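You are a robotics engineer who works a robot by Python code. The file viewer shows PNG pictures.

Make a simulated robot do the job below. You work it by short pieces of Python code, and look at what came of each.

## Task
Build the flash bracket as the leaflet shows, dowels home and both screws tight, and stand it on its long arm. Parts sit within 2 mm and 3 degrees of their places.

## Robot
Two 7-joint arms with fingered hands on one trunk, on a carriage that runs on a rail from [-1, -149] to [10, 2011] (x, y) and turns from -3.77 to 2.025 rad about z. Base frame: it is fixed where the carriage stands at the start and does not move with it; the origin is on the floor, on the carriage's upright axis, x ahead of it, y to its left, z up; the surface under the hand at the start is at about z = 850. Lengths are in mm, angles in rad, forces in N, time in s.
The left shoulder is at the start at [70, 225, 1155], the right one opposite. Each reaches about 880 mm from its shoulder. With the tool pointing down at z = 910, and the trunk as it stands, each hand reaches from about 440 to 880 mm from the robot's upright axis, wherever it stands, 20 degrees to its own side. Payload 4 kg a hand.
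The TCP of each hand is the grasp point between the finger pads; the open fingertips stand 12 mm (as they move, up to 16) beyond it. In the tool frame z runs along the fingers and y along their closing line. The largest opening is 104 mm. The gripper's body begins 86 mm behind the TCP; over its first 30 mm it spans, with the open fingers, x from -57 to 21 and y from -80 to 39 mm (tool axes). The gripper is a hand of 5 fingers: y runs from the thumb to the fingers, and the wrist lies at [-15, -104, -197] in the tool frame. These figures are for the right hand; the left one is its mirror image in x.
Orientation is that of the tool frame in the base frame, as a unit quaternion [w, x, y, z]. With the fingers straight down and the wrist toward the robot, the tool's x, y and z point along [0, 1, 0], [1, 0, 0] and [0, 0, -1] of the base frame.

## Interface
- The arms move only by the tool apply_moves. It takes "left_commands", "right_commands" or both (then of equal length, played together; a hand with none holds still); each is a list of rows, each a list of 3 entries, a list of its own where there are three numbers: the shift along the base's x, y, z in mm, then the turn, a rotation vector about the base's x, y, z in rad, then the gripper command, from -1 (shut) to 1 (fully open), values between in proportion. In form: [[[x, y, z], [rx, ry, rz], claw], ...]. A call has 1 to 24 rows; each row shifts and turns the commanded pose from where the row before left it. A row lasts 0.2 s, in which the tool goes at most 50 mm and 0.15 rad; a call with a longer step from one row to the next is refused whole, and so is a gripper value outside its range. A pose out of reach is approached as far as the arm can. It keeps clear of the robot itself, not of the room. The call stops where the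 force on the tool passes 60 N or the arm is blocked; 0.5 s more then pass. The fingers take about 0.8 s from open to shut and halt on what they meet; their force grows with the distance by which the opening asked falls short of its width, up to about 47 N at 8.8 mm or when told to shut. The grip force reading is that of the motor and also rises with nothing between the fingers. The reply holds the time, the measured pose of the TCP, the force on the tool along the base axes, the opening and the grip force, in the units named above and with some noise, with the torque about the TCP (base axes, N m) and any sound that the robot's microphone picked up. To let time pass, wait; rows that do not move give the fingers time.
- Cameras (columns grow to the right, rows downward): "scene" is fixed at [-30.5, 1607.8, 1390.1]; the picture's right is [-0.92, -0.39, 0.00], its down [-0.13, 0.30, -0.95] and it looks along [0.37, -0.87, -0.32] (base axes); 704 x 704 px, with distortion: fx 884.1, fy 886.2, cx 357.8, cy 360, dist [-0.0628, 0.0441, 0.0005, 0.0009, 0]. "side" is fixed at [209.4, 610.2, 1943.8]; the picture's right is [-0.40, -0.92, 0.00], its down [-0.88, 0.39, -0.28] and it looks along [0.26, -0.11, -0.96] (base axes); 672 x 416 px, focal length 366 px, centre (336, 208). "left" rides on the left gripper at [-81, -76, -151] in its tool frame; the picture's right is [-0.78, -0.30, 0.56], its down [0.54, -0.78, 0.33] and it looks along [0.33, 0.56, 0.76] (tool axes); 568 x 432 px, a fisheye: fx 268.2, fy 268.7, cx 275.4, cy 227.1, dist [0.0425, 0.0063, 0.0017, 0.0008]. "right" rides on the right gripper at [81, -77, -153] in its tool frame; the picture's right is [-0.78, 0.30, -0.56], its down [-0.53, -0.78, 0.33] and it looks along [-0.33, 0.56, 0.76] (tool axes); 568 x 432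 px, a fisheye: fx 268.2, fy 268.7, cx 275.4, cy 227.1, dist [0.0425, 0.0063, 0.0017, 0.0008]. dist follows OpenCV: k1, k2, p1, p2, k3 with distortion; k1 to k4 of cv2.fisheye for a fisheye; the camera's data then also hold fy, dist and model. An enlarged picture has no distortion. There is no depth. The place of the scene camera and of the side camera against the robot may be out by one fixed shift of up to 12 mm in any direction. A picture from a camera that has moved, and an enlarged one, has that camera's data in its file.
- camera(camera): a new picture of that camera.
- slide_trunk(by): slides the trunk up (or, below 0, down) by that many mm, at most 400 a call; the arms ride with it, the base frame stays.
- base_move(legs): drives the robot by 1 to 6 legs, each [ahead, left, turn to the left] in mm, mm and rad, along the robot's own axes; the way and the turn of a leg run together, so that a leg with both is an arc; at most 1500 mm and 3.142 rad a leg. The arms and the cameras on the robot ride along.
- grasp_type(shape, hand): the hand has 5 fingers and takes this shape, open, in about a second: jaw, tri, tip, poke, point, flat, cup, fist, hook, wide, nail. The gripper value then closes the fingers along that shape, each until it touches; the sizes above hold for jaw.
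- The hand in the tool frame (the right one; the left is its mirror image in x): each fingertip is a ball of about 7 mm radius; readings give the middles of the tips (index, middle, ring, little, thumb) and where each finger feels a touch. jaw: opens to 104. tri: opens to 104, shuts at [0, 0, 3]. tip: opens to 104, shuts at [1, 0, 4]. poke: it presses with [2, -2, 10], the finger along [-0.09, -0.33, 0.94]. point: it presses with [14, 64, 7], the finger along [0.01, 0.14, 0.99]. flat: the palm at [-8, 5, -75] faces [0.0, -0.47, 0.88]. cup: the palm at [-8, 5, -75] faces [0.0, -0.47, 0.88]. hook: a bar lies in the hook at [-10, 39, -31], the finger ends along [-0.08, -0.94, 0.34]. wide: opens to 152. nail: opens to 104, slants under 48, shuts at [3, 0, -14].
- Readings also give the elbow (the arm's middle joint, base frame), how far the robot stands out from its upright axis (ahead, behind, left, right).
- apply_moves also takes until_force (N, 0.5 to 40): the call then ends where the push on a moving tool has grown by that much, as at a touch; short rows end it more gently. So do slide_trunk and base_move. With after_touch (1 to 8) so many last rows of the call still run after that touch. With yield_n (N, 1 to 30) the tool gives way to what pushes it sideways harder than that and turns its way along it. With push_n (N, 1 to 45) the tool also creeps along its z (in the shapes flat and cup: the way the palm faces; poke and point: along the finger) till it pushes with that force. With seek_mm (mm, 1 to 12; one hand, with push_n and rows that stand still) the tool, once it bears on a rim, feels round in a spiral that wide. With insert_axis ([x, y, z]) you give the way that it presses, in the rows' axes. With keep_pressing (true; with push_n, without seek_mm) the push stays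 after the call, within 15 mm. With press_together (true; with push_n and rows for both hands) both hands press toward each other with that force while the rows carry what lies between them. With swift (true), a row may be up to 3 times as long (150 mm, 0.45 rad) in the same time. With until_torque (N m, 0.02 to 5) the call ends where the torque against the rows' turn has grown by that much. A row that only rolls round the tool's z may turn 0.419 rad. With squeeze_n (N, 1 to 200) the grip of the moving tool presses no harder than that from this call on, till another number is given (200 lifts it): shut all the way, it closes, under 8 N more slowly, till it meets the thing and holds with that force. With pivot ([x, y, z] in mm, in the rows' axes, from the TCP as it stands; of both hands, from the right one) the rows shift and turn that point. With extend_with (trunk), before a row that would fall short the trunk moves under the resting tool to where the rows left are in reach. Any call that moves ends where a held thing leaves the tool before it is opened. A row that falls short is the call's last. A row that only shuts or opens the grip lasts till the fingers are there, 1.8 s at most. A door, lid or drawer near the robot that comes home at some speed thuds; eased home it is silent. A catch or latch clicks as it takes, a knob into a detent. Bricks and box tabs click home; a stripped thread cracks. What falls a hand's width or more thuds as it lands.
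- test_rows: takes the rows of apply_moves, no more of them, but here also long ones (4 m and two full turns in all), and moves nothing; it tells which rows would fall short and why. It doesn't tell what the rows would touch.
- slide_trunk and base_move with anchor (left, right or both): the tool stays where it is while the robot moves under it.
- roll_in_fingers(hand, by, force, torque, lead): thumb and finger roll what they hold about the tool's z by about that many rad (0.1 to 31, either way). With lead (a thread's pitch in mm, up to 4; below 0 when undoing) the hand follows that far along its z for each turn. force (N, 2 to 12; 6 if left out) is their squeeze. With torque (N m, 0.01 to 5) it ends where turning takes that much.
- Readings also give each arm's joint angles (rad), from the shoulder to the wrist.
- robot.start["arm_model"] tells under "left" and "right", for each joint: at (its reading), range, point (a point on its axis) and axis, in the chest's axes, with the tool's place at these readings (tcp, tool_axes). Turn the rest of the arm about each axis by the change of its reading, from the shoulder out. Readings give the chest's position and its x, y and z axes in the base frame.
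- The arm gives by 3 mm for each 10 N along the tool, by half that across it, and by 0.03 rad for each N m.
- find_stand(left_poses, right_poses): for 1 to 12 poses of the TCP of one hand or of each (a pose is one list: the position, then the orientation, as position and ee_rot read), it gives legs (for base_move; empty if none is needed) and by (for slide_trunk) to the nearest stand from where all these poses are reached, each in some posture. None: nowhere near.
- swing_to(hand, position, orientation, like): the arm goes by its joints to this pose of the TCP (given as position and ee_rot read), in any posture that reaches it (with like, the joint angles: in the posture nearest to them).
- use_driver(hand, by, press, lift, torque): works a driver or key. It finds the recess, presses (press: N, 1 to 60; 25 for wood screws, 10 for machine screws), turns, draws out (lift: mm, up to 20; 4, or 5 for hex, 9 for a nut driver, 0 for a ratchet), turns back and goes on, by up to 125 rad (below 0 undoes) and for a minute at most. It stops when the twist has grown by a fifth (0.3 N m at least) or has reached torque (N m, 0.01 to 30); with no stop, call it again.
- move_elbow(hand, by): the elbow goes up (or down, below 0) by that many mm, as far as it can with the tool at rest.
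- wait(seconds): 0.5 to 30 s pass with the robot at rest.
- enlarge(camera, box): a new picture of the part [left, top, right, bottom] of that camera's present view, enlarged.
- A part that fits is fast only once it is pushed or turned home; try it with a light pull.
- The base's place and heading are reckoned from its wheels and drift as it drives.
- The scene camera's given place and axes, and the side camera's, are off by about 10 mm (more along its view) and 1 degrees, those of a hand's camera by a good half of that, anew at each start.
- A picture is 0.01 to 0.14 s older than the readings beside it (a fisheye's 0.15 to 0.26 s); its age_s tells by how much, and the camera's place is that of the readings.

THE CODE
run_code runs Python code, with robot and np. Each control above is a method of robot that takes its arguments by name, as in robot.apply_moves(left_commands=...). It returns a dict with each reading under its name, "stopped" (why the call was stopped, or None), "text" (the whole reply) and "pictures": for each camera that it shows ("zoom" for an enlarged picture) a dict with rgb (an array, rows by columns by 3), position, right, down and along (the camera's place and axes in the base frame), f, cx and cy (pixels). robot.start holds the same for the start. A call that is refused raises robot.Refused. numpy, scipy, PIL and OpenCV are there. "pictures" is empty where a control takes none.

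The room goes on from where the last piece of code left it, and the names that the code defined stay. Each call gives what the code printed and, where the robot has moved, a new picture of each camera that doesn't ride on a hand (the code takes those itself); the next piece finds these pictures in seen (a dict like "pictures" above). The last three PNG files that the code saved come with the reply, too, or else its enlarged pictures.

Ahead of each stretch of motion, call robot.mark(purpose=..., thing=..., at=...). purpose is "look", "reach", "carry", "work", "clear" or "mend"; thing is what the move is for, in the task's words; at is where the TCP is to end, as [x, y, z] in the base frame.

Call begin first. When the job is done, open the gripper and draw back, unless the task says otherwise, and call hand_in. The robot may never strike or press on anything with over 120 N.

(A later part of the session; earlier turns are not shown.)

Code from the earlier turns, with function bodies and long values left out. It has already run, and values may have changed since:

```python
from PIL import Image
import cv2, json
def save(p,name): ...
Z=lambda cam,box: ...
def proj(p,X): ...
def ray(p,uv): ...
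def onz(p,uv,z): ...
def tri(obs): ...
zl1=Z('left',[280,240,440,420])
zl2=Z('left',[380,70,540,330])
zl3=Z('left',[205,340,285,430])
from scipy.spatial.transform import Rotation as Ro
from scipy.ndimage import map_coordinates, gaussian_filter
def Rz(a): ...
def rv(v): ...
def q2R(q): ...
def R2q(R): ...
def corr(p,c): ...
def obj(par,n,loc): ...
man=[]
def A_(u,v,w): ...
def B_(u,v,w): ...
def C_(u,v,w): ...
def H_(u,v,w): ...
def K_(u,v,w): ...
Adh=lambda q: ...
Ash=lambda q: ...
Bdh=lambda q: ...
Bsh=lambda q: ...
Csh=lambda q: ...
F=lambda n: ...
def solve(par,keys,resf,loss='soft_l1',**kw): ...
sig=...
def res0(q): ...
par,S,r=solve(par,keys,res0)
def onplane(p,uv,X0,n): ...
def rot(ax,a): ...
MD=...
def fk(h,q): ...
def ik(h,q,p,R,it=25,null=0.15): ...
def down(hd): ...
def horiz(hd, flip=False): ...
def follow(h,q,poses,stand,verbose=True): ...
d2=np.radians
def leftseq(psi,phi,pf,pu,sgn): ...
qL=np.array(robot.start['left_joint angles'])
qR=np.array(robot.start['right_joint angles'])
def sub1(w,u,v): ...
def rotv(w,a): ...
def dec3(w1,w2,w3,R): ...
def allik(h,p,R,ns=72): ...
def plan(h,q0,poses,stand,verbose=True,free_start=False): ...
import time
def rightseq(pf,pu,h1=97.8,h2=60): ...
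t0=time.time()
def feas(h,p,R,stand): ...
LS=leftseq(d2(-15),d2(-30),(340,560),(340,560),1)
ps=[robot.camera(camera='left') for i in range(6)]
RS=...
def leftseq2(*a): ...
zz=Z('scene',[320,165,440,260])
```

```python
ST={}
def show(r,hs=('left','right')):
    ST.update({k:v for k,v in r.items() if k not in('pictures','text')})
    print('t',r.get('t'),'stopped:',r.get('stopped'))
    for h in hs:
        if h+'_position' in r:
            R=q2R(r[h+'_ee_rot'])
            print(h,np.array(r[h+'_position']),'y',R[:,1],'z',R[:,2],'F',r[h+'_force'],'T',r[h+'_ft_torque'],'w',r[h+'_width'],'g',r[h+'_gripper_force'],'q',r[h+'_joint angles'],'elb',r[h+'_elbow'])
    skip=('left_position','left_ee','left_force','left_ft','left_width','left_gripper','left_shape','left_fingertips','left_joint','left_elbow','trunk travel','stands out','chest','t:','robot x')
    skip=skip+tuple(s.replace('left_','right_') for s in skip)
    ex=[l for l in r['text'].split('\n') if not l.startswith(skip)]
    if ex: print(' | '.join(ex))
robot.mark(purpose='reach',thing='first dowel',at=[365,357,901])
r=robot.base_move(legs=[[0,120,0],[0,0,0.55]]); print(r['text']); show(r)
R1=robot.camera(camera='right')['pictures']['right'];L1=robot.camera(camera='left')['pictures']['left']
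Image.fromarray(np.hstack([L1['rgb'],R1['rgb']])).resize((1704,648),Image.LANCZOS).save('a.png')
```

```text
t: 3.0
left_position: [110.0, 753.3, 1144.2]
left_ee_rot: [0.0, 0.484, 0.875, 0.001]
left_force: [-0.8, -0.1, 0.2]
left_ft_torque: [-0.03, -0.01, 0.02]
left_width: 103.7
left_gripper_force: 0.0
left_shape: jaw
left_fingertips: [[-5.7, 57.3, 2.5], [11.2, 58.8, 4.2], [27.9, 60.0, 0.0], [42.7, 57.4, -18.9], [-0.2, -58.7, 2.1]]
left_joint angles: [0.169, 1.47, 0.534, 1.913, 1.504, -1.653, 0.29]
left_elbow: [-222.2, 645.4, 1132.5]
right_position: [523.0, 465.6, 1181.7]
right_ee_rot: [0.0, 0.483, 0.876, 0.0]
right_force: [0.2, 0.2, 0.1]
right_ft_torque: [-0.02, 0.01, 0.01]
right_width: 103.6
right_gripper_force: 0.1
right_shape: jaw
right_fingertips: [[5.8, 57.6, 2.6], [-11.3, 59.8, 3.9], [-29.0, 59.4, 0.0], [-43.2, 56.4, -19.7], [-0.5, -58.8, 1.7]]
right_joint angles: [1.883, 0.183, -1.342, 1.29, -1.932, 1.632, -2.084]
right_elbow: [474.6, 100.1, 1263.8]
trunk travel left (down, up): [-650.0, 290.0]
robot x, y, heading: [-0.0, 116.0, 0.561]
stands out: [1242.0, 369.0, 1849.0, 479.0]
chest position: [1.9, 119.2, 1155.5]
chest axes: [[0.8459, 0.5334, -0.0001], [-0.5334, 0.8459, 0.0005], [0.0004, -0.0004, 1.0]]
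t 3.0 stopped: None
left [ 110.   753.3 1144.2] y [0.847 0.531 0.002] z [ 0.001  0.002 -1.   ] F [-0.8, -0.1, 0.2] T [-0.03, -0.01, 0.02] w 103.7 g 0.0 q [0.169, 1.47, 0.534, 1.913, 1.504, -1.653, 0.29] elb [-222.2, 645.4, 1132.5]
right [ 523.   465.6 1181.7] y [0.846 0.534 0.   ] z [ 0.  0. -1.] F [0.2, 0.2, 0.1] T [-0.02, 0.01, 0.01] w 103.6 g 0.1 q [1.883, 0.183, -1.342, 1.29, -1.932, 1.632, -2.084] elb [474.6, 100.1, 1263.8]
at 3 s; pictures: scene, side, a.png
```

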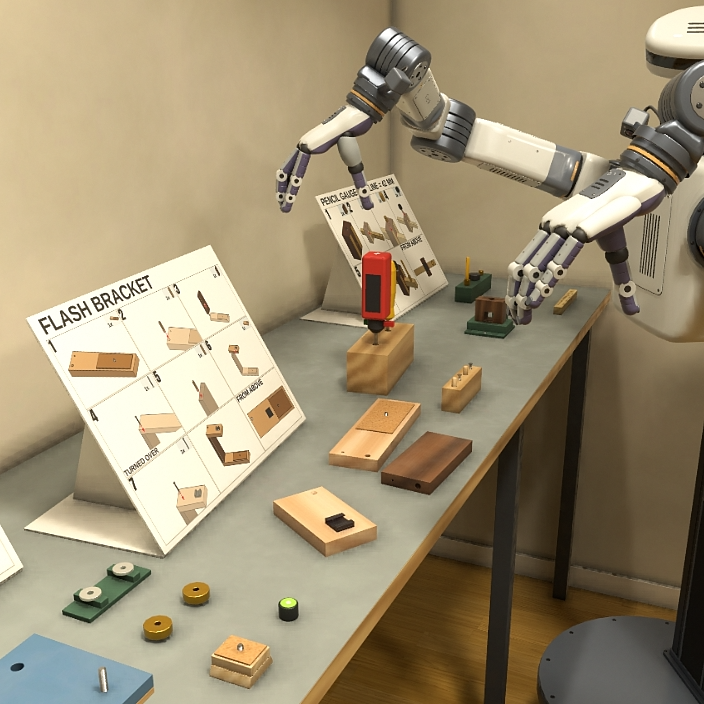

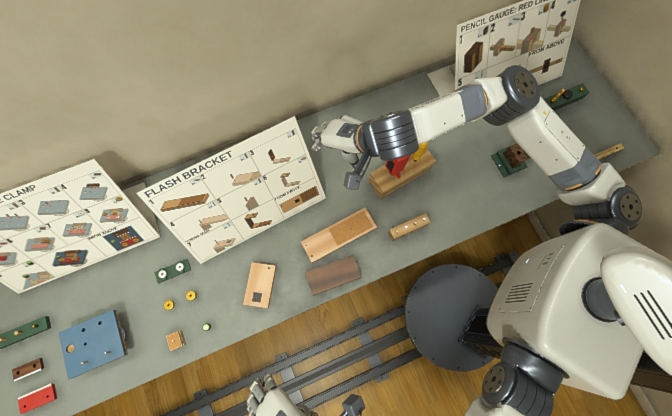

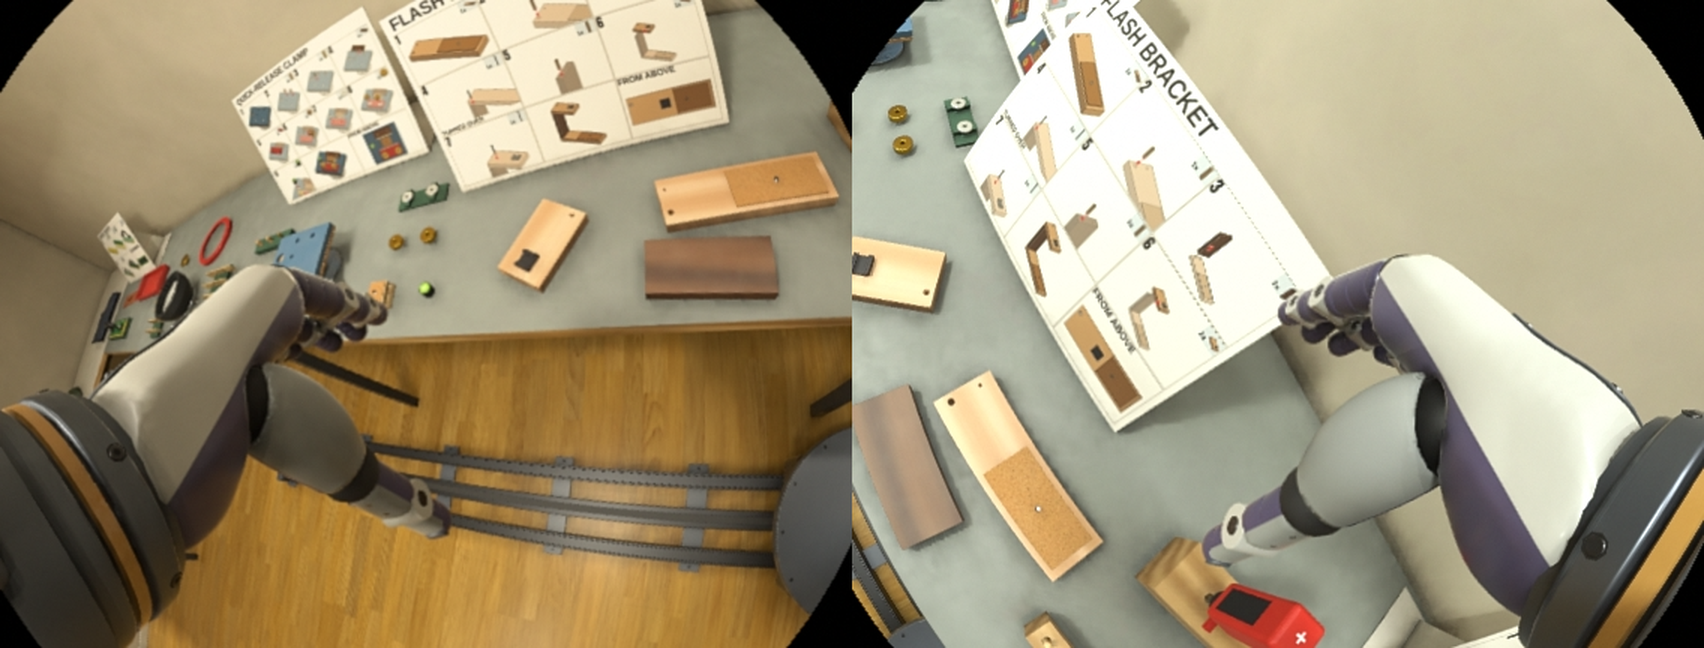

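```python
SIZE={'scene':(704,704),'side':(672,416),'left':(568,432),'right':(568,432)}
def boxedges(lo,hi,step=4.):
    lo=np.array(lo,float);hi=np.array(hi,float);Pt=[];T=[];N1=[];N2=[];I=np.eye(3)
    for a in range(3):
        b,c=[k for k in range(3) if k!=a]; n=max(3,int((hi[a]-lo[a])/step)); ts=(np.arange(n)+0.5)/n*0.9+0.05
        for sb in(0,1):
            for sc_ in(0,1):
                for t in ts:
                    p=np.zeros(3);p[a]=t;p[b]=sb;p[c]=sc_;Pt.append(p);T.append(I[a]);N1.append(I[b]*(2*sb-1));N2.append(I[c]*(2*sc_-1))
    return map(np.array,(Pt,T,N1,N2))
def flatpose(n): return lambda q:(Rz(q[n][2]),np.array([q[n][0],q[n][1],q['zt'][0]]))
def pose6(n,R0=np.eye(3)): return lambda q:(rv(q[n][3:6])@R0,q[n][:3])
class Box:
    def __init__(s,pose,dims,circ=(),step=4.):
        s.pose=pose;s.dims=dims if callable(dims) else (lambda q,d=np.array(dims,float):d); d=s.dims(par)
        s.U,s.T,s.N1,s.N2=boxedges([0,0,0],d,step); s.U=s.U-[0,0.5,0]; Cp=[];Ct=[];Cn=[]
        for c,n,rad in circ:
            n=np.array(n,float);e1=np.cross(n,[0.3,0.5,0.7]);e1/=np.linalg.norm(e1);e2=np.cross(n,e1)
            for a in np.linspace(0,2*np.pi,16,endpoint=False): Cp.append(c+rad*(e1*np.cos(a)+e2*np.sin(a)));Ct.append(-e1*np.sin(a)+e2*np.cos(a));Cn.append(n)
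        s.Cp=np.array(Cp).reshape(-1,3);s.T=np.vstack([s.T,np.array(Ct).reshape(-1,3)]);s.N1=np.vstack([s.N1,np.array(Cn).reshape(-1,3)]);s.N2=np.vstack([s.N2,np.array(Cn).reshape(-1,3)])
    def pts(s,q,cp=None):
        R,t=s.pose(q); return np.vstack([s.U*s.dims(q),s.Cp])@R.T+t
    def vis(s,q,cp):
        R,t=s.pose(q);X=s.pts(q);v=cp-X;v/=np.linalg.norm(v,axis=1,keepdims=True);a=(s.N1@R.T*v).sum(1);b=(s.N2@R.T*v).sum(1)
        return ((a>0.08)|(b>0.08))&~((a>-0.02)&(a<0.08))&~((b>-0.02)&(b<0.08)),s.T@R.T
class Cyl: # silhouette of a cylinder along the pose's z, from z0 to z1
    def __init__(s,pose,rad,z0,z1,n=10,rings=()):
        s.pose=pose;s.rad=rad if callable(rad) else (lambda q:rad);s.z=np.linspace(z0,z1,n) if n else np.zeros(0);s.rings=rings;s.a=np.linspace(0,2*np.pi,16,endpoint=False)
    def pts(s,q,cp=None):
        R,t=s.pose(q);ax=R[:,2];c=t+np.outer(s.z,ax);cp=t+[100,0,0] if cp is None else cp
        n=np.cross(ax,cp-t);n/=np.linalg.norm(n);r_=s.rad(q);o=[c+n*r_,c-n*r_]
        for z,rr in s.rings: o.append(t+ax*z+rr*(np.outer(np.cos(s.a),R[:,0])+np.outer(np.sin(s.a),R[:,1])))
        return np.vstack(o)
    def vis(s,q,cp):
        R,t=s.pose(q);T=[np.tile(R[:,2],(2*len(s.z),1))]+[-np.outer(np.sin(s.a),R[:,0])+np.outer(np.cos(s.a),R[:,1]) for _ in s.rings];T=np.vstack(T);return np.ones(len(T),bool),T
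cA=[((9,-18,18),(0,0,1),4.),((9,18,18),(0,0,1),2.2)];cB=[((0,-18,9),(-1,0,0),4.),((150,-18,9),(1,0,0),4.)];cC=[((9,18,18),(0,0,1),4.)]
O={'A':Box(flatpose('A'),(220,70,18),cA),'B':Box(flatpose('B'),(150,70,18),cB),'C':Box(flatpose('C'),(120,70,18),cC),'H':Box(flatpose('H'),lambda q:q['dH']),'K':Box(flatpose('K'),lambda q:q['dK'],step=6)}
par['drift']=np.zeros(3); PICS=[]; MOM=[0]
def cam_of(e,q):
    c=q[e['cam']]
    if e.get('nu'): c=c+q[e['nu']]
    p=corr(e['p'],c)
    if e.get('st0'):
        R=Rz(q['drift'][2]);o=np.array([0,116,0.]);p['position']=R@(p['position']-o)+o+[q['drift'][0],q['drift'][1],0]
        for k in('right','down','along'):p[k]=R@p[k]
    return p
def reg(cam,p,objs,nu=None,st0=False):
    if nu and nu not in par: par[nu]=np.zeros(6)
    e=dict(cam=cam,p=p,objs=objs,nu=nu,st0=st0,m={});PICS.append(e);return e
def snap(cam,objs,X=None,pad=8,keep=True):
    raw=robot.camera(camera=cam)['pictures'][cam]; c=corr(raw,par[cam])
    if X is None: X=np.vstack([O[o].pts(par) for o in objs])
    uv=proj(c,X);lo=uv.min(0)-pad;hi=uv.max(0)+pad;w,h=SIZE[cam]
    box=[int(max(0,lo[0])),int(max(0,lo[1])),int(min(w,hi[0])),int(min(h,hi[1]))]
    z=Z(cam,box); nu=('n%s%d'%(cam[0],MOM[0])) if cam in('left','right') else None
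    e=reg(cam,z,objs,nu)
    if not keep: PICS.pop()
    return e
def measure(e,search=8,thr=5.,objs=None):
    c=cam_of(e,par)
    if 'g' not in e: e['g']=gaussian_filter(e['p']['rgb'].astype(np.float32),(0.8,0.8,0))
    g=e['g'];Hh,Ww=g.shape[:2]
    for o in (objs or e['objs']):
        X=O[o].pts(par,c['position']);v,T=O[o].vis(par,c['position']);uv=proj(c,X);t=proj(c,X+T*0.2)-uv;t/=np.linalg.norm(t,axis=1,keepdims=True)+1e-9;n=np.c_[-t[:,1],t[:,0]]
        v=v&(uv[:,0]>search+3)&(uv[:,0]<Ww-search-4)&(uv[:,1]>search+3)&(uv[:,1]<Hh-search-4)&((X-c['position'])@c['along']>0)
        if 'mask' in e: v=v&e['mask'](uv,o)
        idx=np.where(v)[0]
        if len(idx)==0: e['m'].pop(o,None);continue
        s=np.arange(-search-1,search+1.01,0.5);tt=np.array([-1.5,0,1.5])
        G=uv[idx,None,None]+n[idx,None,None]*s[None,:,None,None]+t[idx,None,None]*tt[None,None,:,None]
        pr=np.stack([map_coordinates(g[...,k],[G[...,1],G[...,0]],order=1).mean(2) for k in range(3)],-1)
        d=np.linalg.norm(pr[:,2:]-pr[:,:-2],axis=2);ss=s[1:-1]
        pk=np.zeros_like(d,bool);pk[:,1:-1]=(d[:,1:-1]>=d[:,2:])&(d[:,1:-1]>=d[:,:-2])
        j=(d*pk*np.exp(-0.5*(ss/(search*0.8))**2)).argmax(1).clip(1,len(ss)-2);r_=np.arange(len(idx));a,b,cc=d[r_,j-1],d[r_,j],d[r_,j+1]
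        off=ss[j]+0.25*(a-cc)/np.minimum(a-2*b+cc,-1e-6);ok=(b>thr)&pk[r_,j]
        e['m'][o]=(idx[ok],uv[idx[ok]]+n[idx[ok]]*off[ok,None],n[idx[ok]])
def eres(e,q):
    c=cam_of(e,q);out=[np.zeros(0)]
    for o,(idx,uv,n) in e['m'].items(): out.append(((proj(c,O[o].pts(q,c['position'])[idx])-uv)*n).sum(1))
    return np.concatenate(out)
PRI={} # key -> (mean,sigma)
for c in sig: PRI[c]=(np.zeros(6),sig[c])
PRI['zt']=(np.array([850.]),np.array([3.]));PRI['drift']=(np.zeros(3),np.array([3,4,0.006]))
EXTRA=[]
def fit(keys,pics,nu=True,sc=0.7,extra=(),nfev=12):
    global par,S
    keys=list(keys)+(sorted({e['nu'] for e in pics if e.get('nu')}) if nu else [])
    def rf(q):
        r_=np.concatenate([eres(e,q) for e in pics])/sc; r_=np.sign(r_)*np.sqrt(np.log1p(r_**2))*0.5
        o=[r_]
        for k in keys:
            if k in PRI: o.append((q[k]-PRI[k][0])/PRI[k][1])
            elif k[:2] in('nl','nr'): o.append(q[k]/np.r_[[0.35]*3,[0.0012]*3])
        for f in list(extra): o.append(np.atleast_1d(f(q)))
        return np.concatenate(o)
    par,S,r=solve(par,keys,rf,loss='linear',max_nfev=nfev);return r
def overlay(e,objs=None,scale=1):
    c=cam_of(e,par);im=cv2.resize(e['p']['rgb'],None,fx=scale,fy=scale,interpolation=cv2.INTER_CUBIC).copy()
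    for o in (objs or e['objs']):
        X=O[o].pts(par,c['position']);v,_=O[o].vis(par,c['position'])
        for u in proj(c,X[v]):
            u=((u+0.5)*scale-0.5)*16
            if np.abs(u).max()<1e5: cv2.circle(im,(int(u[0]),int(u[1])),16,(0,255,255),-1,cv2.LINE_AA,4)
    return im
def sheet(ims,name='a.png',cols=3):
    h=max(i.shape[0] for i in ims);w=max(i.shape[1] for i in ims);rows=(len(ims)+cols-1)//cols;out=np.zeros((rows*h,min(cols,len(ims))*w,3),np.uint8)
    for k,i in enumerate(ims): out[k//cols*h:k//cols*h+i.shape[0],k%cols*w:k%cols*w+i.shape[1]]=i
    Image.fromarray(out).save(name)
def rep(pics): print([(e['cam'],len(eres(e,par)),round(float(np.median(np.abs(eres(e,par)))),2)) for e in pics if len(eres(e,par))])
MOM[0]=1
e0=[reg('left',zl1,['A','B'],'nl0',True),reg('left',zl2,['H','K'],'nl0',True),reg('left',zl3,['C'],'nl0',True)]
ef=[snap('scene',['A','B']),snap('scene',['C']),snap('scene',['H','K']),snap('side',['A','B']),snap('side',['C']),snap('side',['H','K'])]
e1=[snap('left',['A','B'],pad=14),snap('left',['C'],pad=14),snap('right',['A','B'],pad=14),snap('right',['C'],pad=14),snap('right',['K','H'],pad=14)]
sheet([overlay(e) for e in e1],'a.png'); sheet([overlay(e) for e in ef],'b.png')
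```

```text
at 3 s; pictures: a.png
```

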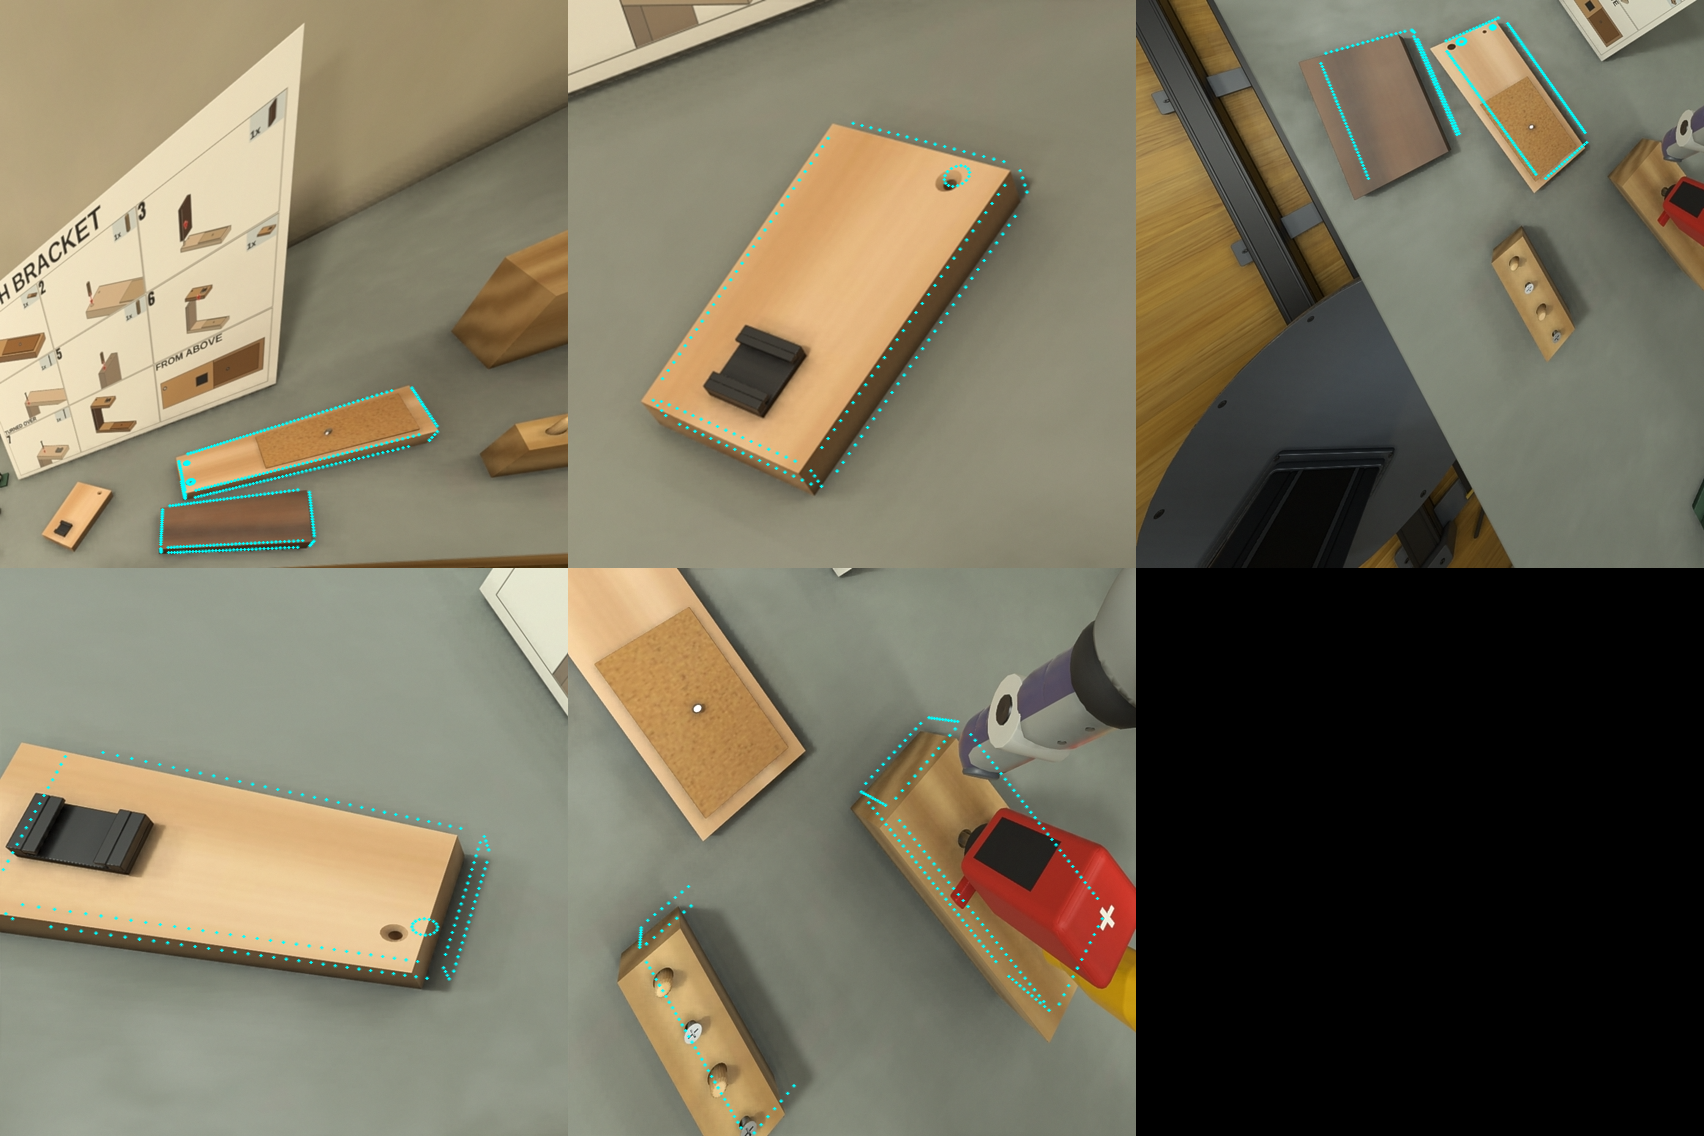

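```python
MP=[]  # manual points: (entry, fn, uv)
def ent(cam,p):
    for e in PICS:
        if e['p'] is p: return e
    return dict(cam=cam,p=p,nu=None,st0=False)
for cam,p,f,uv in man: MP.append((ent(cam,p),f,uv))
for f,uv in [(B_(0,-1,1),(163,63)),(B_(0,1,1),(264,36)),(B_(1,1,1),(312,151)),(B_(1,-1,1),(220,198)),(A_(0,-1,1),(294,47)),(A_(1,-1,1),(399,192)),(A_(1,1,1),(450,149))]: MP.append((e1[2],f,uv))
for f,uv in [(C_(0,-1,1),(457,267)),(C_(0,1,1),(412,404)),(C_(1,-1,1),(21,175)),(Csh,(394,365))]: MP.append((e1[3],f,uv))
for f,uv in [(A_(1,-1,1),(135,272)),(A_(1,1,1),(238,183)),(H_(0,-1,1),(49,414)),(H_(0,1,1),(114,361)),(K_(0,-1,1),(303,276)),(K_(1,-1,1),(481,474)),(F('E'),(539,349)),(F('S1'),(125,465))]: MP.append((e1[4],f,uv))
for f,uv in [(C_(0,-1,1),(265,124)),(C_(0,1,1),(442,170)),(C_(1,-1,1),(73,400)),(C_(1,1,1),(232,473)),(Csh,(381,182))]: MP.append((e1[1],f,uv))
def mres(q,s=1.5):
    cache={};out=[]
    for e,f,uv in MP:
        if id(e['p']) not in cache: cache[id(e['p'])]=cam_of(e,q)
        out.append((proj(cache[id(e['p'])],f(q))[0]-uv)/s)
    return np.concatenate(out+[[(q['Eh'][2]-q['zt'][0]-q['dK'][2])/0.1]])
GK=['scene','side','left','right','zt','drift','A','B','C','H','K','dH','dK','D1','S1','D2','S2','E','Eh','Y']
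t0=time.time();r=fit(GK,e0+e1,extra=[mres]);print(time.time()-t0,np.abs(mres(par)).max())
def tiles(cam,objs,size=70,maxn=8):
    raw=robot.camera(camera=cam)['pictures'][cam]; c=corr(raw,par[cam]); w,h=SIZE[cam]
    X=np.vstack([O[o].pts(par) for o in objs]);uv=proj(c,X);ang=np.arccos((X-c['position'])@c['along']/np.linalg.norm(X-c['position'],axis=1))
    uv=uv[(uv[:,0]>0)&(uv[:,0]<w)&(uv[:,1]>0)&(uv[:,1]<h)&(ang<1.05)];out=[]
    while len(uv)>12 and len(out)<maxn:
        a=uv[np.argmin(uv@np.array([1,0.6]))];nb=uv[np.abs(uv-a).max(1)<size];cen=(nb.min(0)+nb.max(0))/2;nb=nb[np.abs(nb-cen).max(1)<=size/2+.1]
        if len(nb)==0: nb=a[None]
        lo=nb.min(0)-6;hi=nb.max(0)+6;cen=(lo+hi)/2;hs=np.maximum((hi-lo)/2,25);lo=cen-hs;hi=cen+hs
        box=[int(max(0,lo[0])),int(max(0,lo[1])),int(min(w,hi[0])),int(min(h,hi[1]))]
        keep=~((uv>=lo+3)&(uv<=hi-3)).all(1);keep[np.argmin(np.abs(uv-a).sum(1))]=False;n=(~keep).sum();uv=uv[keep]
        if n<12: continue
        out.append(reg(cam,Z(cam,box),list(objs),('n%s%d'%(cam[0],MOM[0])) if cam in('left','right') else None))
    return out
e1b=tiles('left',['A','B'],80)+tiles('right',['A','B'],90)
ALL=e0+ef+e1+e1b
for srch in (6,3):
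    for e in ALL: measure(e,srch)
    t0=time.time();r=fit(GK,ALL,extra=[mres],nfev=8);print(time.time()-t0);rep(ALL)
for k in GK+['nl0','nl1','nr1']: print(k,par[k],S[k])
sheet([overlay(e) for e in e1b[:6]],'a.png')
```

```text
8.455090999603271 7.684504148642152
20.685539722442627
[('left', 324, 0.27), ('left', 179, 0.13), ('left', 169, 0.12), ('scene', 448, 0.14), ('scene', 169, 0.11), ('scene', 281, 0.14), ('side', 289, 0.33), ('side', 127, 0.18), ('side', 287, 0.21), ('left', 382, 0.24), ('left', 169, 0.13), ('right', 329, 0.21), ('right', 146, 0.13), ('right', 179, 0.24), ('left', 296, 0.19), ('left', 62, 0.47), ('left', 218, 0.21), ('left', 181, 0.15), ('left', 55, 0.25), ('right', 238, 0.21), ('right', 239, 0.18), ('right', 101, 0.19), ('right', 151, 0.08), ('right', 45, 0.1)]
19.825663328170776
[('left', 316, 0.24), ('left', 178, 0.15), ('left', 168, 0.1), ('scene', 448, 0.12), ('scene', 169, 0.09), ('scene', 280, 0.13), ('side', 289, 0.29), ('side', 127, 0.16), ('side', 279, 0.17), ('left', 376, 0.24), ('left', 168, 0.12), ('right', 308, 0.15), ('right', 146, 0.13), ('right', 178, 0.1), ('left', 292, 0.19), ('left', 61, 0.54), ('left', 213, 0.19), ('left', 182, 0.14), ('left', 55, 0.25), ('right', 218, 0.15), ('right', 225, 0.16), ('right', 101, 0.17), ('right', 131, 0.07), ('right', 46, 0.09)]
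scene [ 4.784 15.346 -0.841  0.002 -0.017 -0.006] [4.638 2.307 2.646 0.    0.003 0.001]
side [-3.114 -9.649  8.87  -0.008  0.002  0.001] [3.535 3.725 2.379 0.003 0.003 0.004]
left [  3.052   1.166 -14.548  -0.001   0.009   0.006] [2.375 2.536 2.59  0.002 0.002 0.003]
right [-1.402 -3.222  8.543 -0.007 -0.002 -0.003] [2.401 2.671 2.641 0.002 0.002 0.003]
zt [851.327] [2.214]
drift [-2.604 -0.307 -0.001] [1.773 1.829 0.002]
A [413.79  616.568  -1.487] [2.685 2.724 0.004]
B [326.604 645.645  -1.638] [2.694 2.625 0.004]
C [431.385 743.14    2.585] [2.756 2.751 0.004]
H [357.409 367.897  -1.567] [2.77  2.66  0.004]
K [510.296 346.542  -1.439] [2.793 2.875 0.004]
dH [120.017  30.035  38.856] [0.267 0.077 0.111]
dK [189.948  70.145  70.019] [0.3   0.126 0.123]
D1 [357.38  353.745 904.36 ] [2.821 2.751 2.309]
S1 [358.426 322.579 898.957] [2.838 2.745 2.313]
D2 [356.922 295.101 905.229] [2.896 2.813 2.332]
S2 [358.262 262.457 898.772] [2.939 2.823 2.34 ]
E [ 516.006  294.566 1077.092] [2.888 2.958 2.303]
Eh [516.419 295.824 921.346] [2.996 3.415 2.22 ]
Y [ 530.929  212.595 1046.624] [3.855 3.88  4.789]
nl0 [ 0.064  0.057  0.05  -0.     0.     0.   ] [0.334 0.344 0.32  0.001 0.001 0.001]
nl1 [-0.041 -0.048 -0.1    0.     0.    -0.   ] [0.334 0.343 0.32  0.001 0.001 0.001]
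nr1 [-0.011 -0.025  0.029 -0.    -0.    -0.   ] [0.349 0.349 0.35  0.001 0.001 0.001]
at 3 s; pictures: a.png
```

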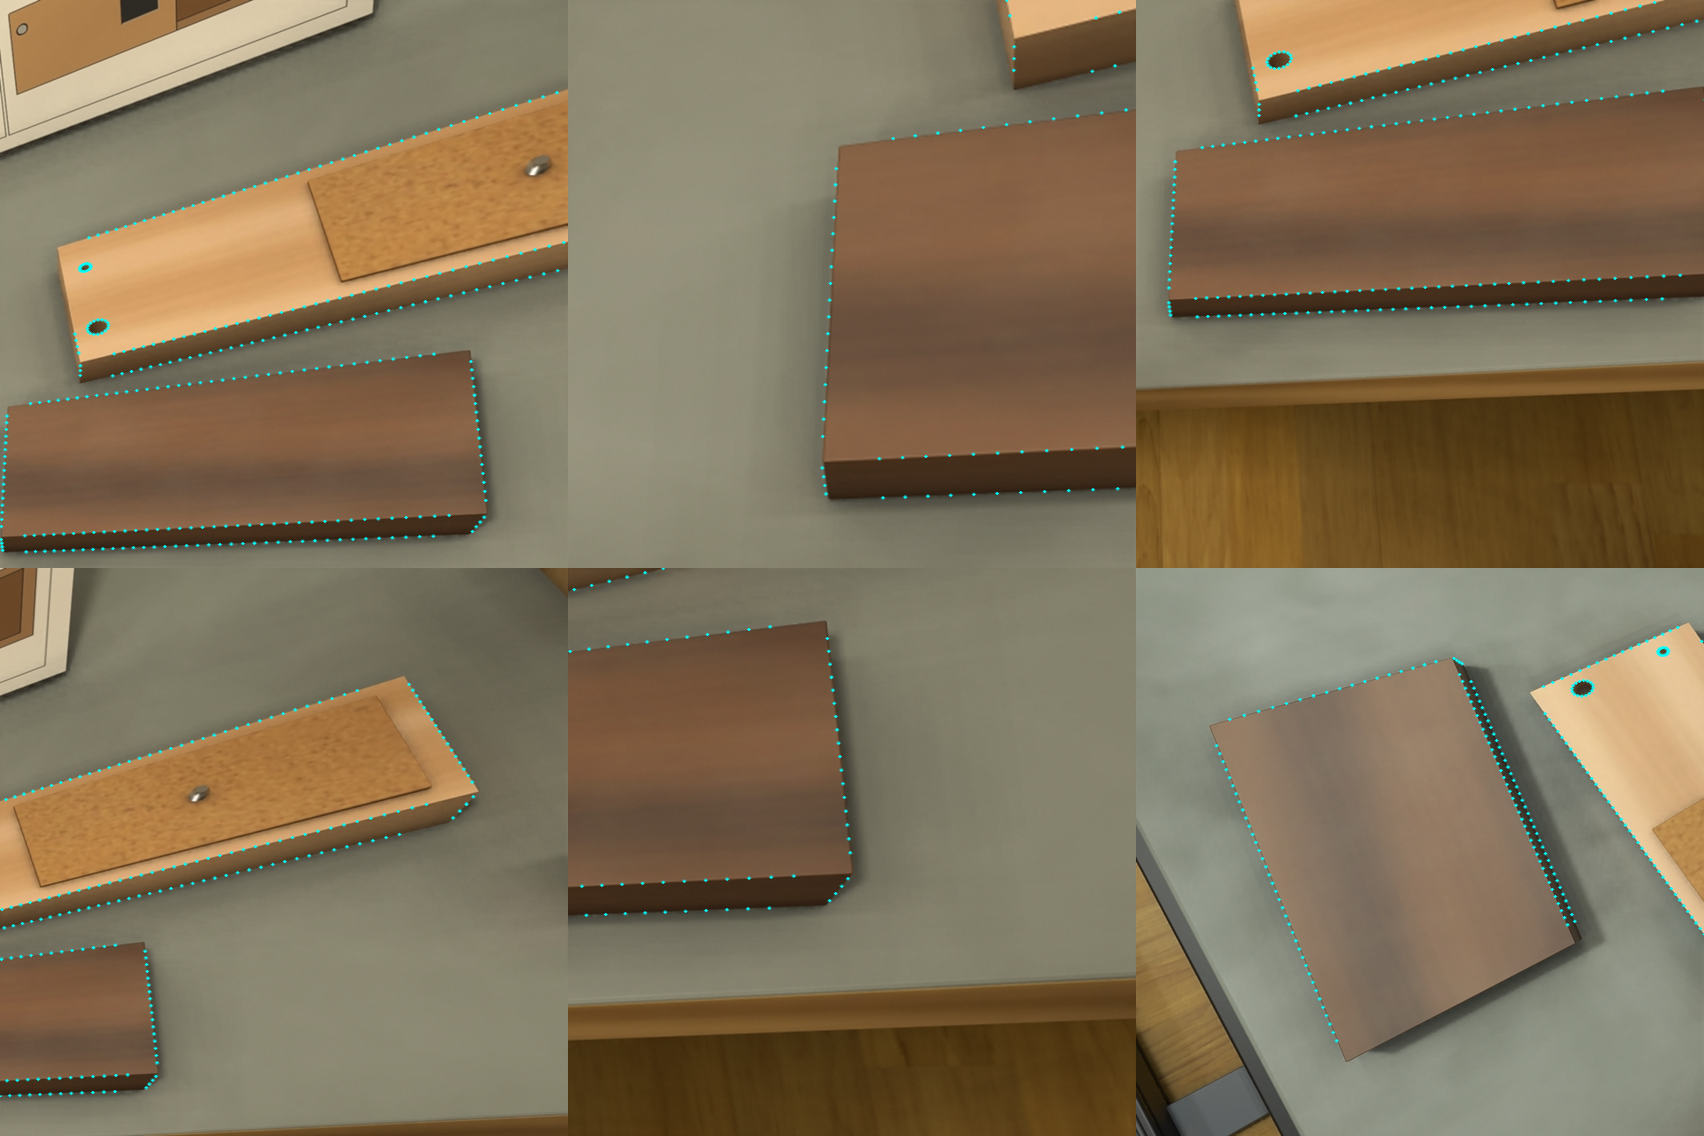

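```python
def tool(h): return q2R(ST[h+'_ee_rot']),np.array(ST[h+'_position'],float)
def tipsw(h): R,t=tool(h); return np.array(ST[h+'_fingertips'])@R.T+t
def drawtips(e,h,im=None,rad=7.):
    c=cam_of(e,par); im=e['p']['rgb'].copy() if im is None else im
    for X in tipsw(h):
        v=X-c['position'];v/=np.linalg.norm(v);a=np.cross(v,[0.1,0.2,1]);a/=np.linalg.norm(a);b=np.cross(v,a);t=np.linspace(0,2*np.pi,24,endpoint=False)
        for u in proj(c,X+rad*(np.outer(np.cos(t),a)+np.outer(np.sin(t),b))):
            if np.abs(u).max()<5000: cv2.circle(im,(int(u[0]*16),int(u[1]*16)),16,(255,255,0),-1,cv2.LINE_AA,4)
    return im
ims=[];TP={}
for h in('left','right'):
    T=tipsw(h)
    for k,(cam,X) in enumerate(((h,T[[4]]),(h,T[:2]),('scene',T))):
        e=snap(cam,[],X,pad=25 if cam==h else 12,keep=False);ims.append(drawtips(e,h));TP[h,k]=e
sheet(ims)
class Track(dict):
    def __init__(s,d): super().__init__(d); s.used=set()
    def __getitem__(s,k): s.used.add(k); return dict.__getitem__(s,k)
def fit(keys,pics,nu=True,sc=0.7,extra=(),nfev=6,w0=0.5):
    global S
    pics=[e for e in pics if e['m']]
    keys=list(keys)+(sorted({e['nu'] for e in pics if e.get('nu')}-set(keys)) if nu else []);off={};n=0
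    for k in keys: par[k]=np.array(par[k],float);off[k]=n;n+=len(par[k])
    blocks=[((lambda q,e=e:eres(e,q)/sc),True) for e in pics]+[(f,False) for f in extra]
    for it in range(nfev):
        Hh=np.zeros((n,n));g=np.zeros(n)
        for f,rob in blocks:
            tr=Track(par);r0=np.atleast_1d(f(tr));cols=[];J=[]
            for k in tr.used&set(keys):
                for i in range(len(par[k])):
                    q=dict(par);v=par[k].copy();v[i]+=1e-5;q[k]=v;J.append((np.atleast_1d(f(q))-r0)/1e-5);cols.append(off[k]+i)
            if not cols or not len(r0): continue
            J=np.array(J).T;w=(w0**2/(1+r0**2)) if rob else 1/np.sqrt(1+(r0/3)**2)
            Hh[np.ix_(cols,cols)]+=J.T@(J*w[:,None]);g[cols]+=J.T@(w*r0)
        for k in keys:
            i=np.arange(len(par[k]))+off[k]
            if k in PRI: m_,s_=PRI[k]
            elif k[:2] in('nl','nr'): m_,s_=0,np.r_[[0.35]*3,[0.0012]*3]
            else: m_,s_=par[k],np.full(len(i),100.)
            Hh[i,i]+=1/s_**2;g[i]+=(par[k]-m_)/s_**2
        C=np.linalg.inv(Hh);dx=-C@g
        for k in keys: par[k]=par[k]+dx[off[k]:off[k]+len(par[k])]
    S={k:np.sqrt(np.diag(C))[off[k]:off[k]+len(par[k])] for k in keys}
```

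```text
at 3 s; pictures: none, as the robot has not moved
```

```python
def sheet(ims,name='a.png',cols=3):
    h=max(i.shape[0] for i in ims);w=max(i.shape[1] for i in ims);rows=(len(ims)+cols-1)//cols;out=np.zeros((rows*h,min(cols,len(ims))*w,3),np.uint8)
    for k,i in enumerate(ims): out[k//cols*h:k//cols*h+i.shape[0],k%cols*w:k%cols*w+i.shape[1]]=i
    s=min(1,1800/max(out.shape[:2]))
    if s<1: out=cv2.resize(out,None,fx=s,fy=s,interpolation=cv2.INTER_AREA); print('sheet scale',s)
    Image.fromarray(out).save(name)
sheet([ims[0],ims[1],ims[3],ims[4]],'a.png',2); sheet([ims[2],ims[5]],'b.png',2)
```

```text
at 3 s; pictures: a.png, b.png
```

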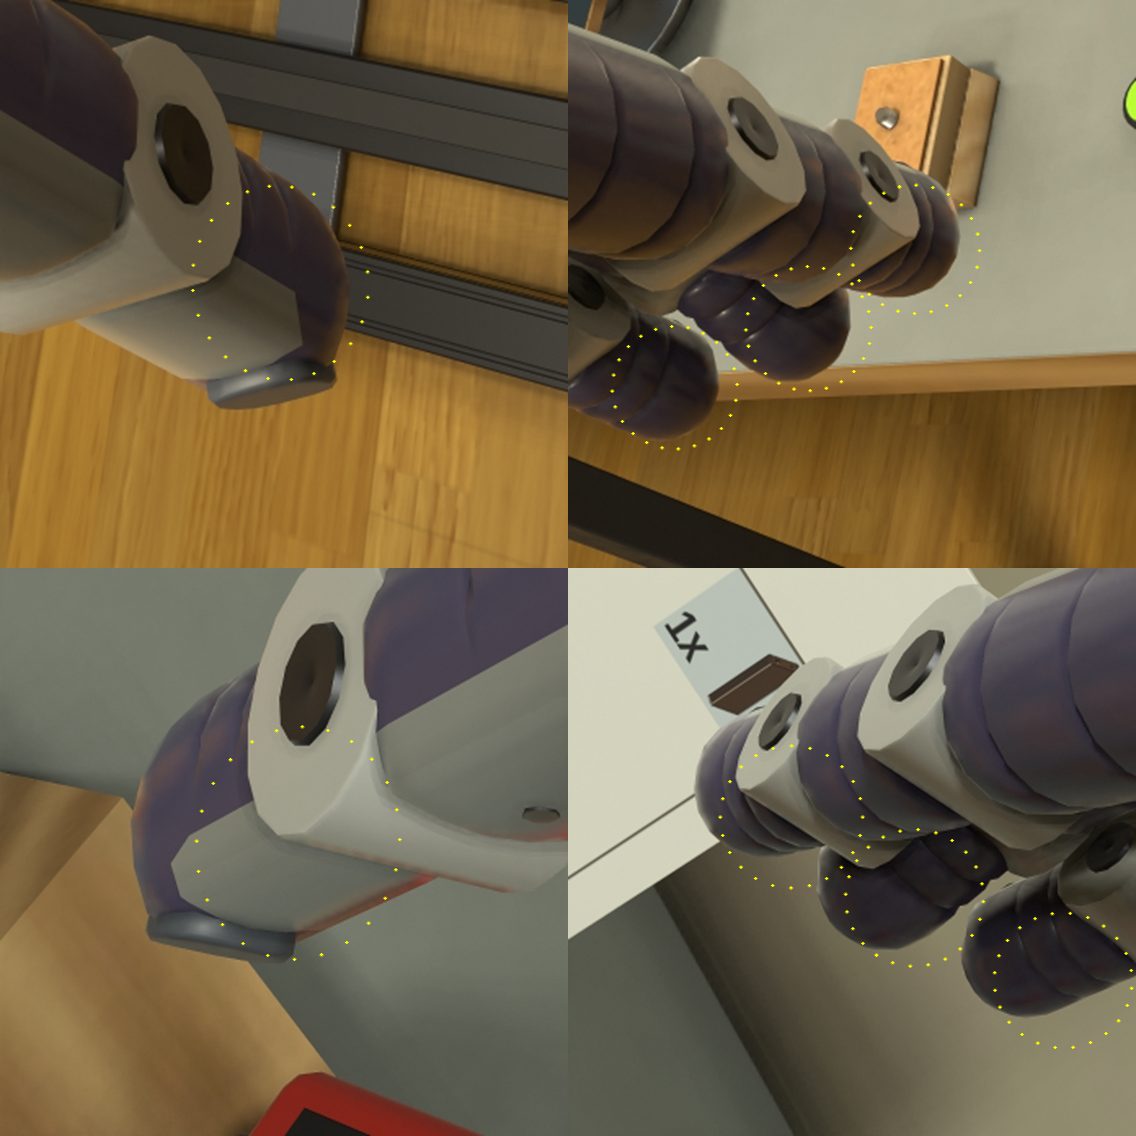

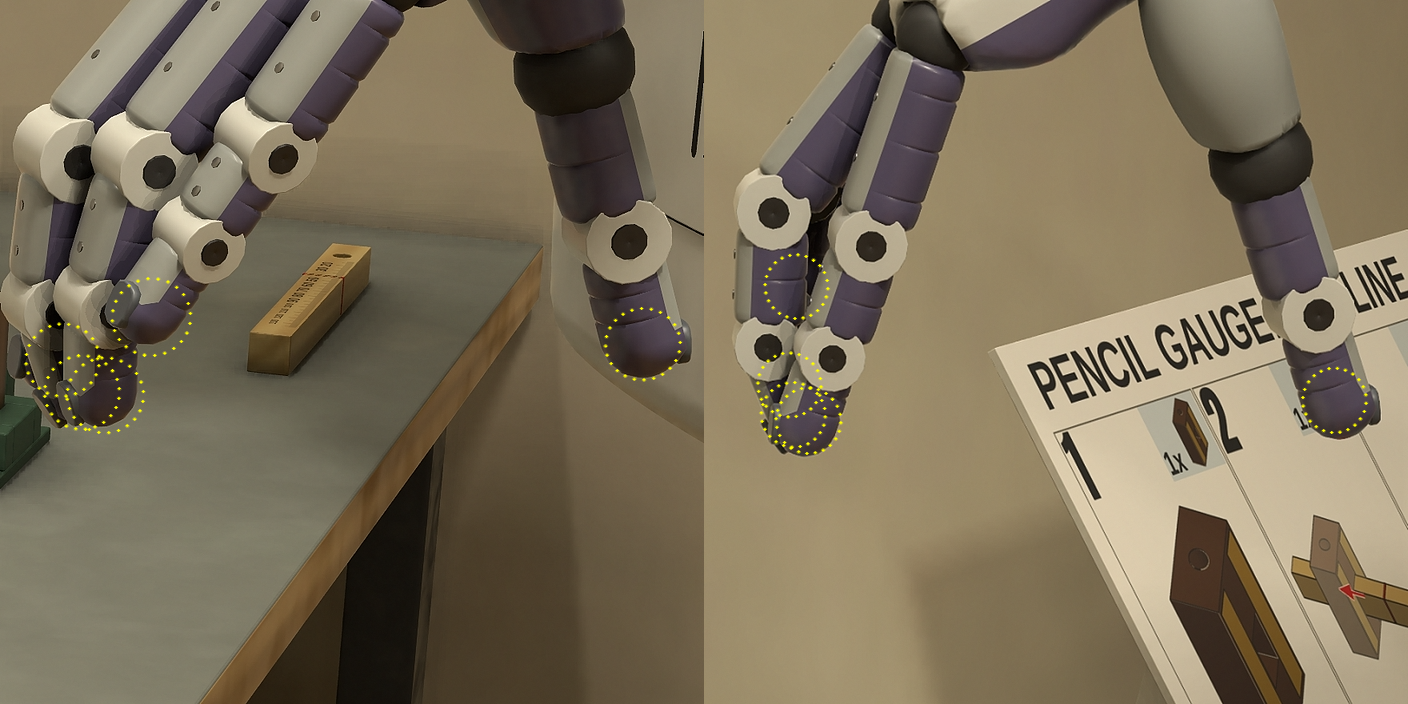

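```python
def addtip(e,h,i,uv,s): 
    X=tipsw(h)[i].copy(); e=dict(e);e['nu']=None; TIPS.append((e,X,np.array(uv,float),s))
TIPS=[]
for i,uv in ((1,(227,324)),(2,(95,383)),(0,(335,241))): addtip(TP['left',1],'left',i,uv,8)
for i,uv in ((1,(313,318)),(2,(456,386)),(0,(190,226))): addtip(TP['right',1],'right',i,uv,8)
addtip(TP['left',0],'left',4,(255,280),14);addtip(TP['right',0],'right',4,(235,262),14)
addtip(TP['left',2],'left',4,(643,338),4);addtip(TP['right',2],'right',4,(632,403),4)
def tres(q): return np.concatenate([(proj(cam_of(e,q),X)[0]-uv)/s for e,X,uv,s in TIPS])
MP=[m for m in MP]
t0=time.time();fit(GK,ALL,extra=[lambda q:mres(q,3),tres]);print(time.time()-t0);rep(ALL)
for k in GK+['nl0','nl1','nr1']: print(k,par[k],S[k])
print(tres(par))
CMD={}
def sync(h): CMD[h]=tool(h)
sync('left');sync('right')
def rows(h,wps,step=40,rstep=0.13,start=None):
    # wps: list of (pos,R,grip[,n]); smooth polyline in rows
    R0,p0=start or CMD[h];out=[];g0=GR[h]
    for w in wps:
        p,R,g=w[:3];p=p0 if p is None else np.array(p,float);R=R0 if R is None else R;g=g0 if g is None else g
        dv=Ro.from_matrix(R@R0.T).as_rotvec();n=w[3] if len(w)>3 else max(1,int(np.ceil(max(np.linalg.norm(p-p0)/step,np.linalg.norm(dv)/rstep))))
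        for i in range(n): out.append([list(map(float,(p-p0)/n)),list(map(float,dv/n)),float(g0+(g-g0)*(i+1)/n)])
        p0,R0,g0=p,R,g
    return out,(R0,p0),g0
GR={'left':1.,'right':1.}
def gw(w): return float(np.clip(2*w/104-1,-1,1))
Rd=down(d2(55))
rr,_,_=rows('right',[(par['D1']+[0,0,70],Rd,gw(30)),(par['D1']+[0,0,-3],Rd,None),(par['D1']+[0,0,60],Rd,None),((396,606,920),Rd,None),((396,606,885),Rd,None)],step=50)
t=robot.test_rows(right_commands=rr);print(t['text'])
```

```text
9.495172262191772
[('left', 316, 0.23), ('left', 178, 0.11), ('left', 168, 0.1), ('scene', 448, 0.14), ('scene', 169, 0.08), ('scene', 280, 0.1), ('side', 289, 0.28), ('side', 127, 0.14), ('side', 279, 0.14), ('left', 376, 0.24), ('left', 168, 0.1), ('right', 308, 0.14), ('right', 146, 0.15), ('right', 178, 0.11), ('left', 292, 0.19), ('left', 61, 0.58), ('left', 213, 0.19), ('left', 182, 0.16), ('left', 55, 0.27), ('right', 218, 0.14), ('right', 225, 0.17), ('right', 101, 0.18), ('right', 131, 0.07), ('right', 46, 0.13)]
scene [ 6.088 14.622  1.715  0.002 -0.018 -0.006] [1.826 0.575 0.693 0.    0.002 0.001]
side [ -1.941 -11.626   9.326  -0.008   0.003   0.   ] [2.719 3.042 0.711 0.003 0.002 0.002]
left [  5.022   0.754 -15.781  -0.002   0.009   0.005] [0.554 0.463 0.671 0.001 0.001 0.002]
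right [ 1.507 -1.354  9.351 -0.006 -0.002 -0.004] [0.513 0.477 0.687 0.002 0.002 0.002]
zt [851.478] [0.46]
drift [-0.823 -0.488 -0.002] [0.985 0.927 0.002]
A [414.688 614.114  -1.486] [0.412 0.5   0.002]
B [327.451 643.18   -1.637] [0.412 0.516 0.002]
C [432.142 740.733   2.586] [0.462 0.516 0.002]
H [358.534 365.412  -1.566] [0.579 0.528 0.002]
K [511.546 344.282  -1.44 ] [0.61  0.546 0.002]
dH [119.979  30.039  38.858] [0.28  0.078 0.113]
dK [189.953  70.047  70.045] [0.306 0.121 0.125]
D1 [358.503 351.32  904.511] [1.098 1.512 1.375]
S1 [359.601 320.102 899.095] [0.971 1.452 1.402]
D2 [358.107 292.683 905.384] [1.254 1.907 1.523]
S2 [359.478 260.05  898.933] [1.287 1.936 1.572]
E [ 517.182  292.281 1077.253] [1.212 1.472 1.331]
Eh [517.598 293.494 921.522] [1.95  3.606 0.484]
Y [ 532.405  210.099 1046.321] [4.955 5.088 8.347]
nl0 [ 0.045  0.03   0.046 -0.     0.     0.   ] [0.332 0.342 0.318 0.001 0.001 0.001]
nl1 [ 0.154 -0.329 -0.103  0.001  0.001  0.   ] [0.324 0.32  0.317 0.001 0.001 0.001]
nr1 [-0.516 -0.043  0.019 -0.    -0.001 -0.   ] [0.321 0.333 0.343 0.001 0.001 0.001]
[-0.226  0.683 -0.345  0.631 -0.532  1.234  0.663 -0.762  1.459  1.118  0.488  0.503 -0.09  -0.24   1.389 -0.705  0.329  2.383 -0.543 -0.175]
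every row is in reach
right fingertips at the last pose, as now bent (base frame): [[422.0, 658.0, 881.0], [437.0, 649.0, 880.0], [451.0, 639.0, 884.0], [462.0, 629.0, 903.0], [360.0, 559.0, 882.0]]
at 3 s; pictures: scene, side
```

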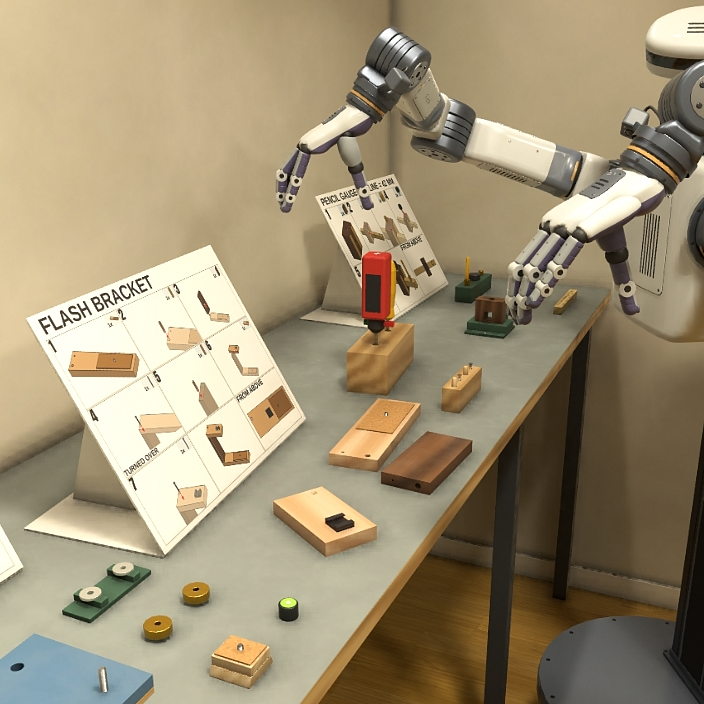

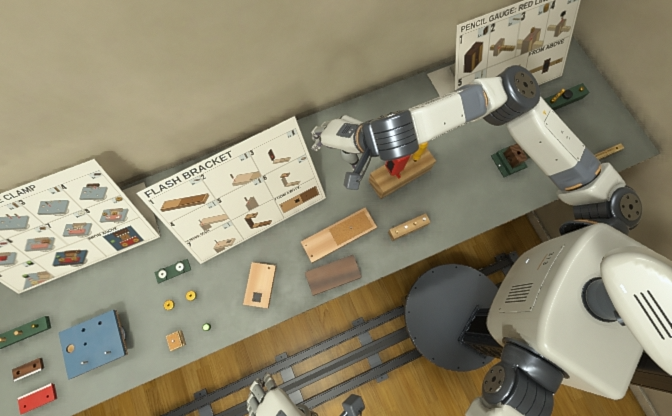

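```python
def go(left=None,right=None,step=40,rstep=0.13,quiet=False,**kw):
    rr={};end={}
    for h,w in(('left',left),('right',right)):
        if w: rr[h],end[h],g=rows(h,w,step,rstep);end[h]=(end[h],g)
    n=max(len(v) for v in rr.values())
    for h in rr: rr[h]+= [[[0,0,0],[0,0,0],rr[h][-1][2]]]*(n-len(rr[h]))
    assert n<=24,n
    r=robot.apply_moves(**{h+'_commands':v for h,v in rr.items()},**kw); MOM[0]+=1
    show(r,tuple(rr))
    for h in rr:
        CMD[h],GR[h]=end[h]
        R,t=tool(h); d=t-CMD[h][1]; a=Ro.from_matrix(R@CMD[h][0].T).as_rotvec(); print(h,'off cmd',d,a)
        if r['stopped'] or any(k in kw for k in('push_n','seek_mm','yield_n')): sync(h)
    return r
robot.mark(purpose='reach',thing='first dowel',at=[358,351,902])
r=robot.grasp_type(shape='tri',hand='right');show(r,('right',));print(r['right_fingertips'])
r=go(right=[((420,400,1080),down(d2(45)),gw(60)),(par['D1']+[0,0,32],Rd,gw(26))],step=45);print(r['right_fingertips'])
```

```text
t 3.9 stopped: None
right [ 520.7  467.6 1180.8] y [0.846 0.534 0.   ] z [ 0.  0. -1.] F [0.5, 0.9, 0.2] T [0.0, 0.02, 0.01] w 102.2 g 0.1 q [1.883, 0.183, -1.342, 1.29, -1.932, 1.632, -2.084] elb [474.6, 100.1, 1263.8]
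[[9.1, 58.1, 3.3], [-8.3, 58.8, 3.9], [-24.9, -7.6, -53.1], [-37.1, -8.9, -54.7], [-0.5, -58.8, 1.7]]
t 6.0 stopped: None
right [354.2 353.6 934.9] y [ 0.576  0.817 -0.004] z [-0.003 -0.003 -1.   ] F [-1.0, 0.2, -0.9] T [0.0, -0.02, -0.01] w 27.7 g 0.0 q [1.497, 0.471, -1.583, 2.251, -2.285, 1.464, -1.721] elb [518.4, 13.8, 1132.0]
right joints allow a turn about the tool's z of: [5.411, -0.873]
right off cmd [-4.303  2.28  -1.611] [-0.003  0.003 -0.003]
[[9.2, 19.3, 4.6], [-9.0, 19.1, 2.5], [-24.8, -6.1, -56.4], [-35.6, -7.9, -62.1], [0.0, -18.8, 2.1]]
at 6 s; pictures: scene, side
```

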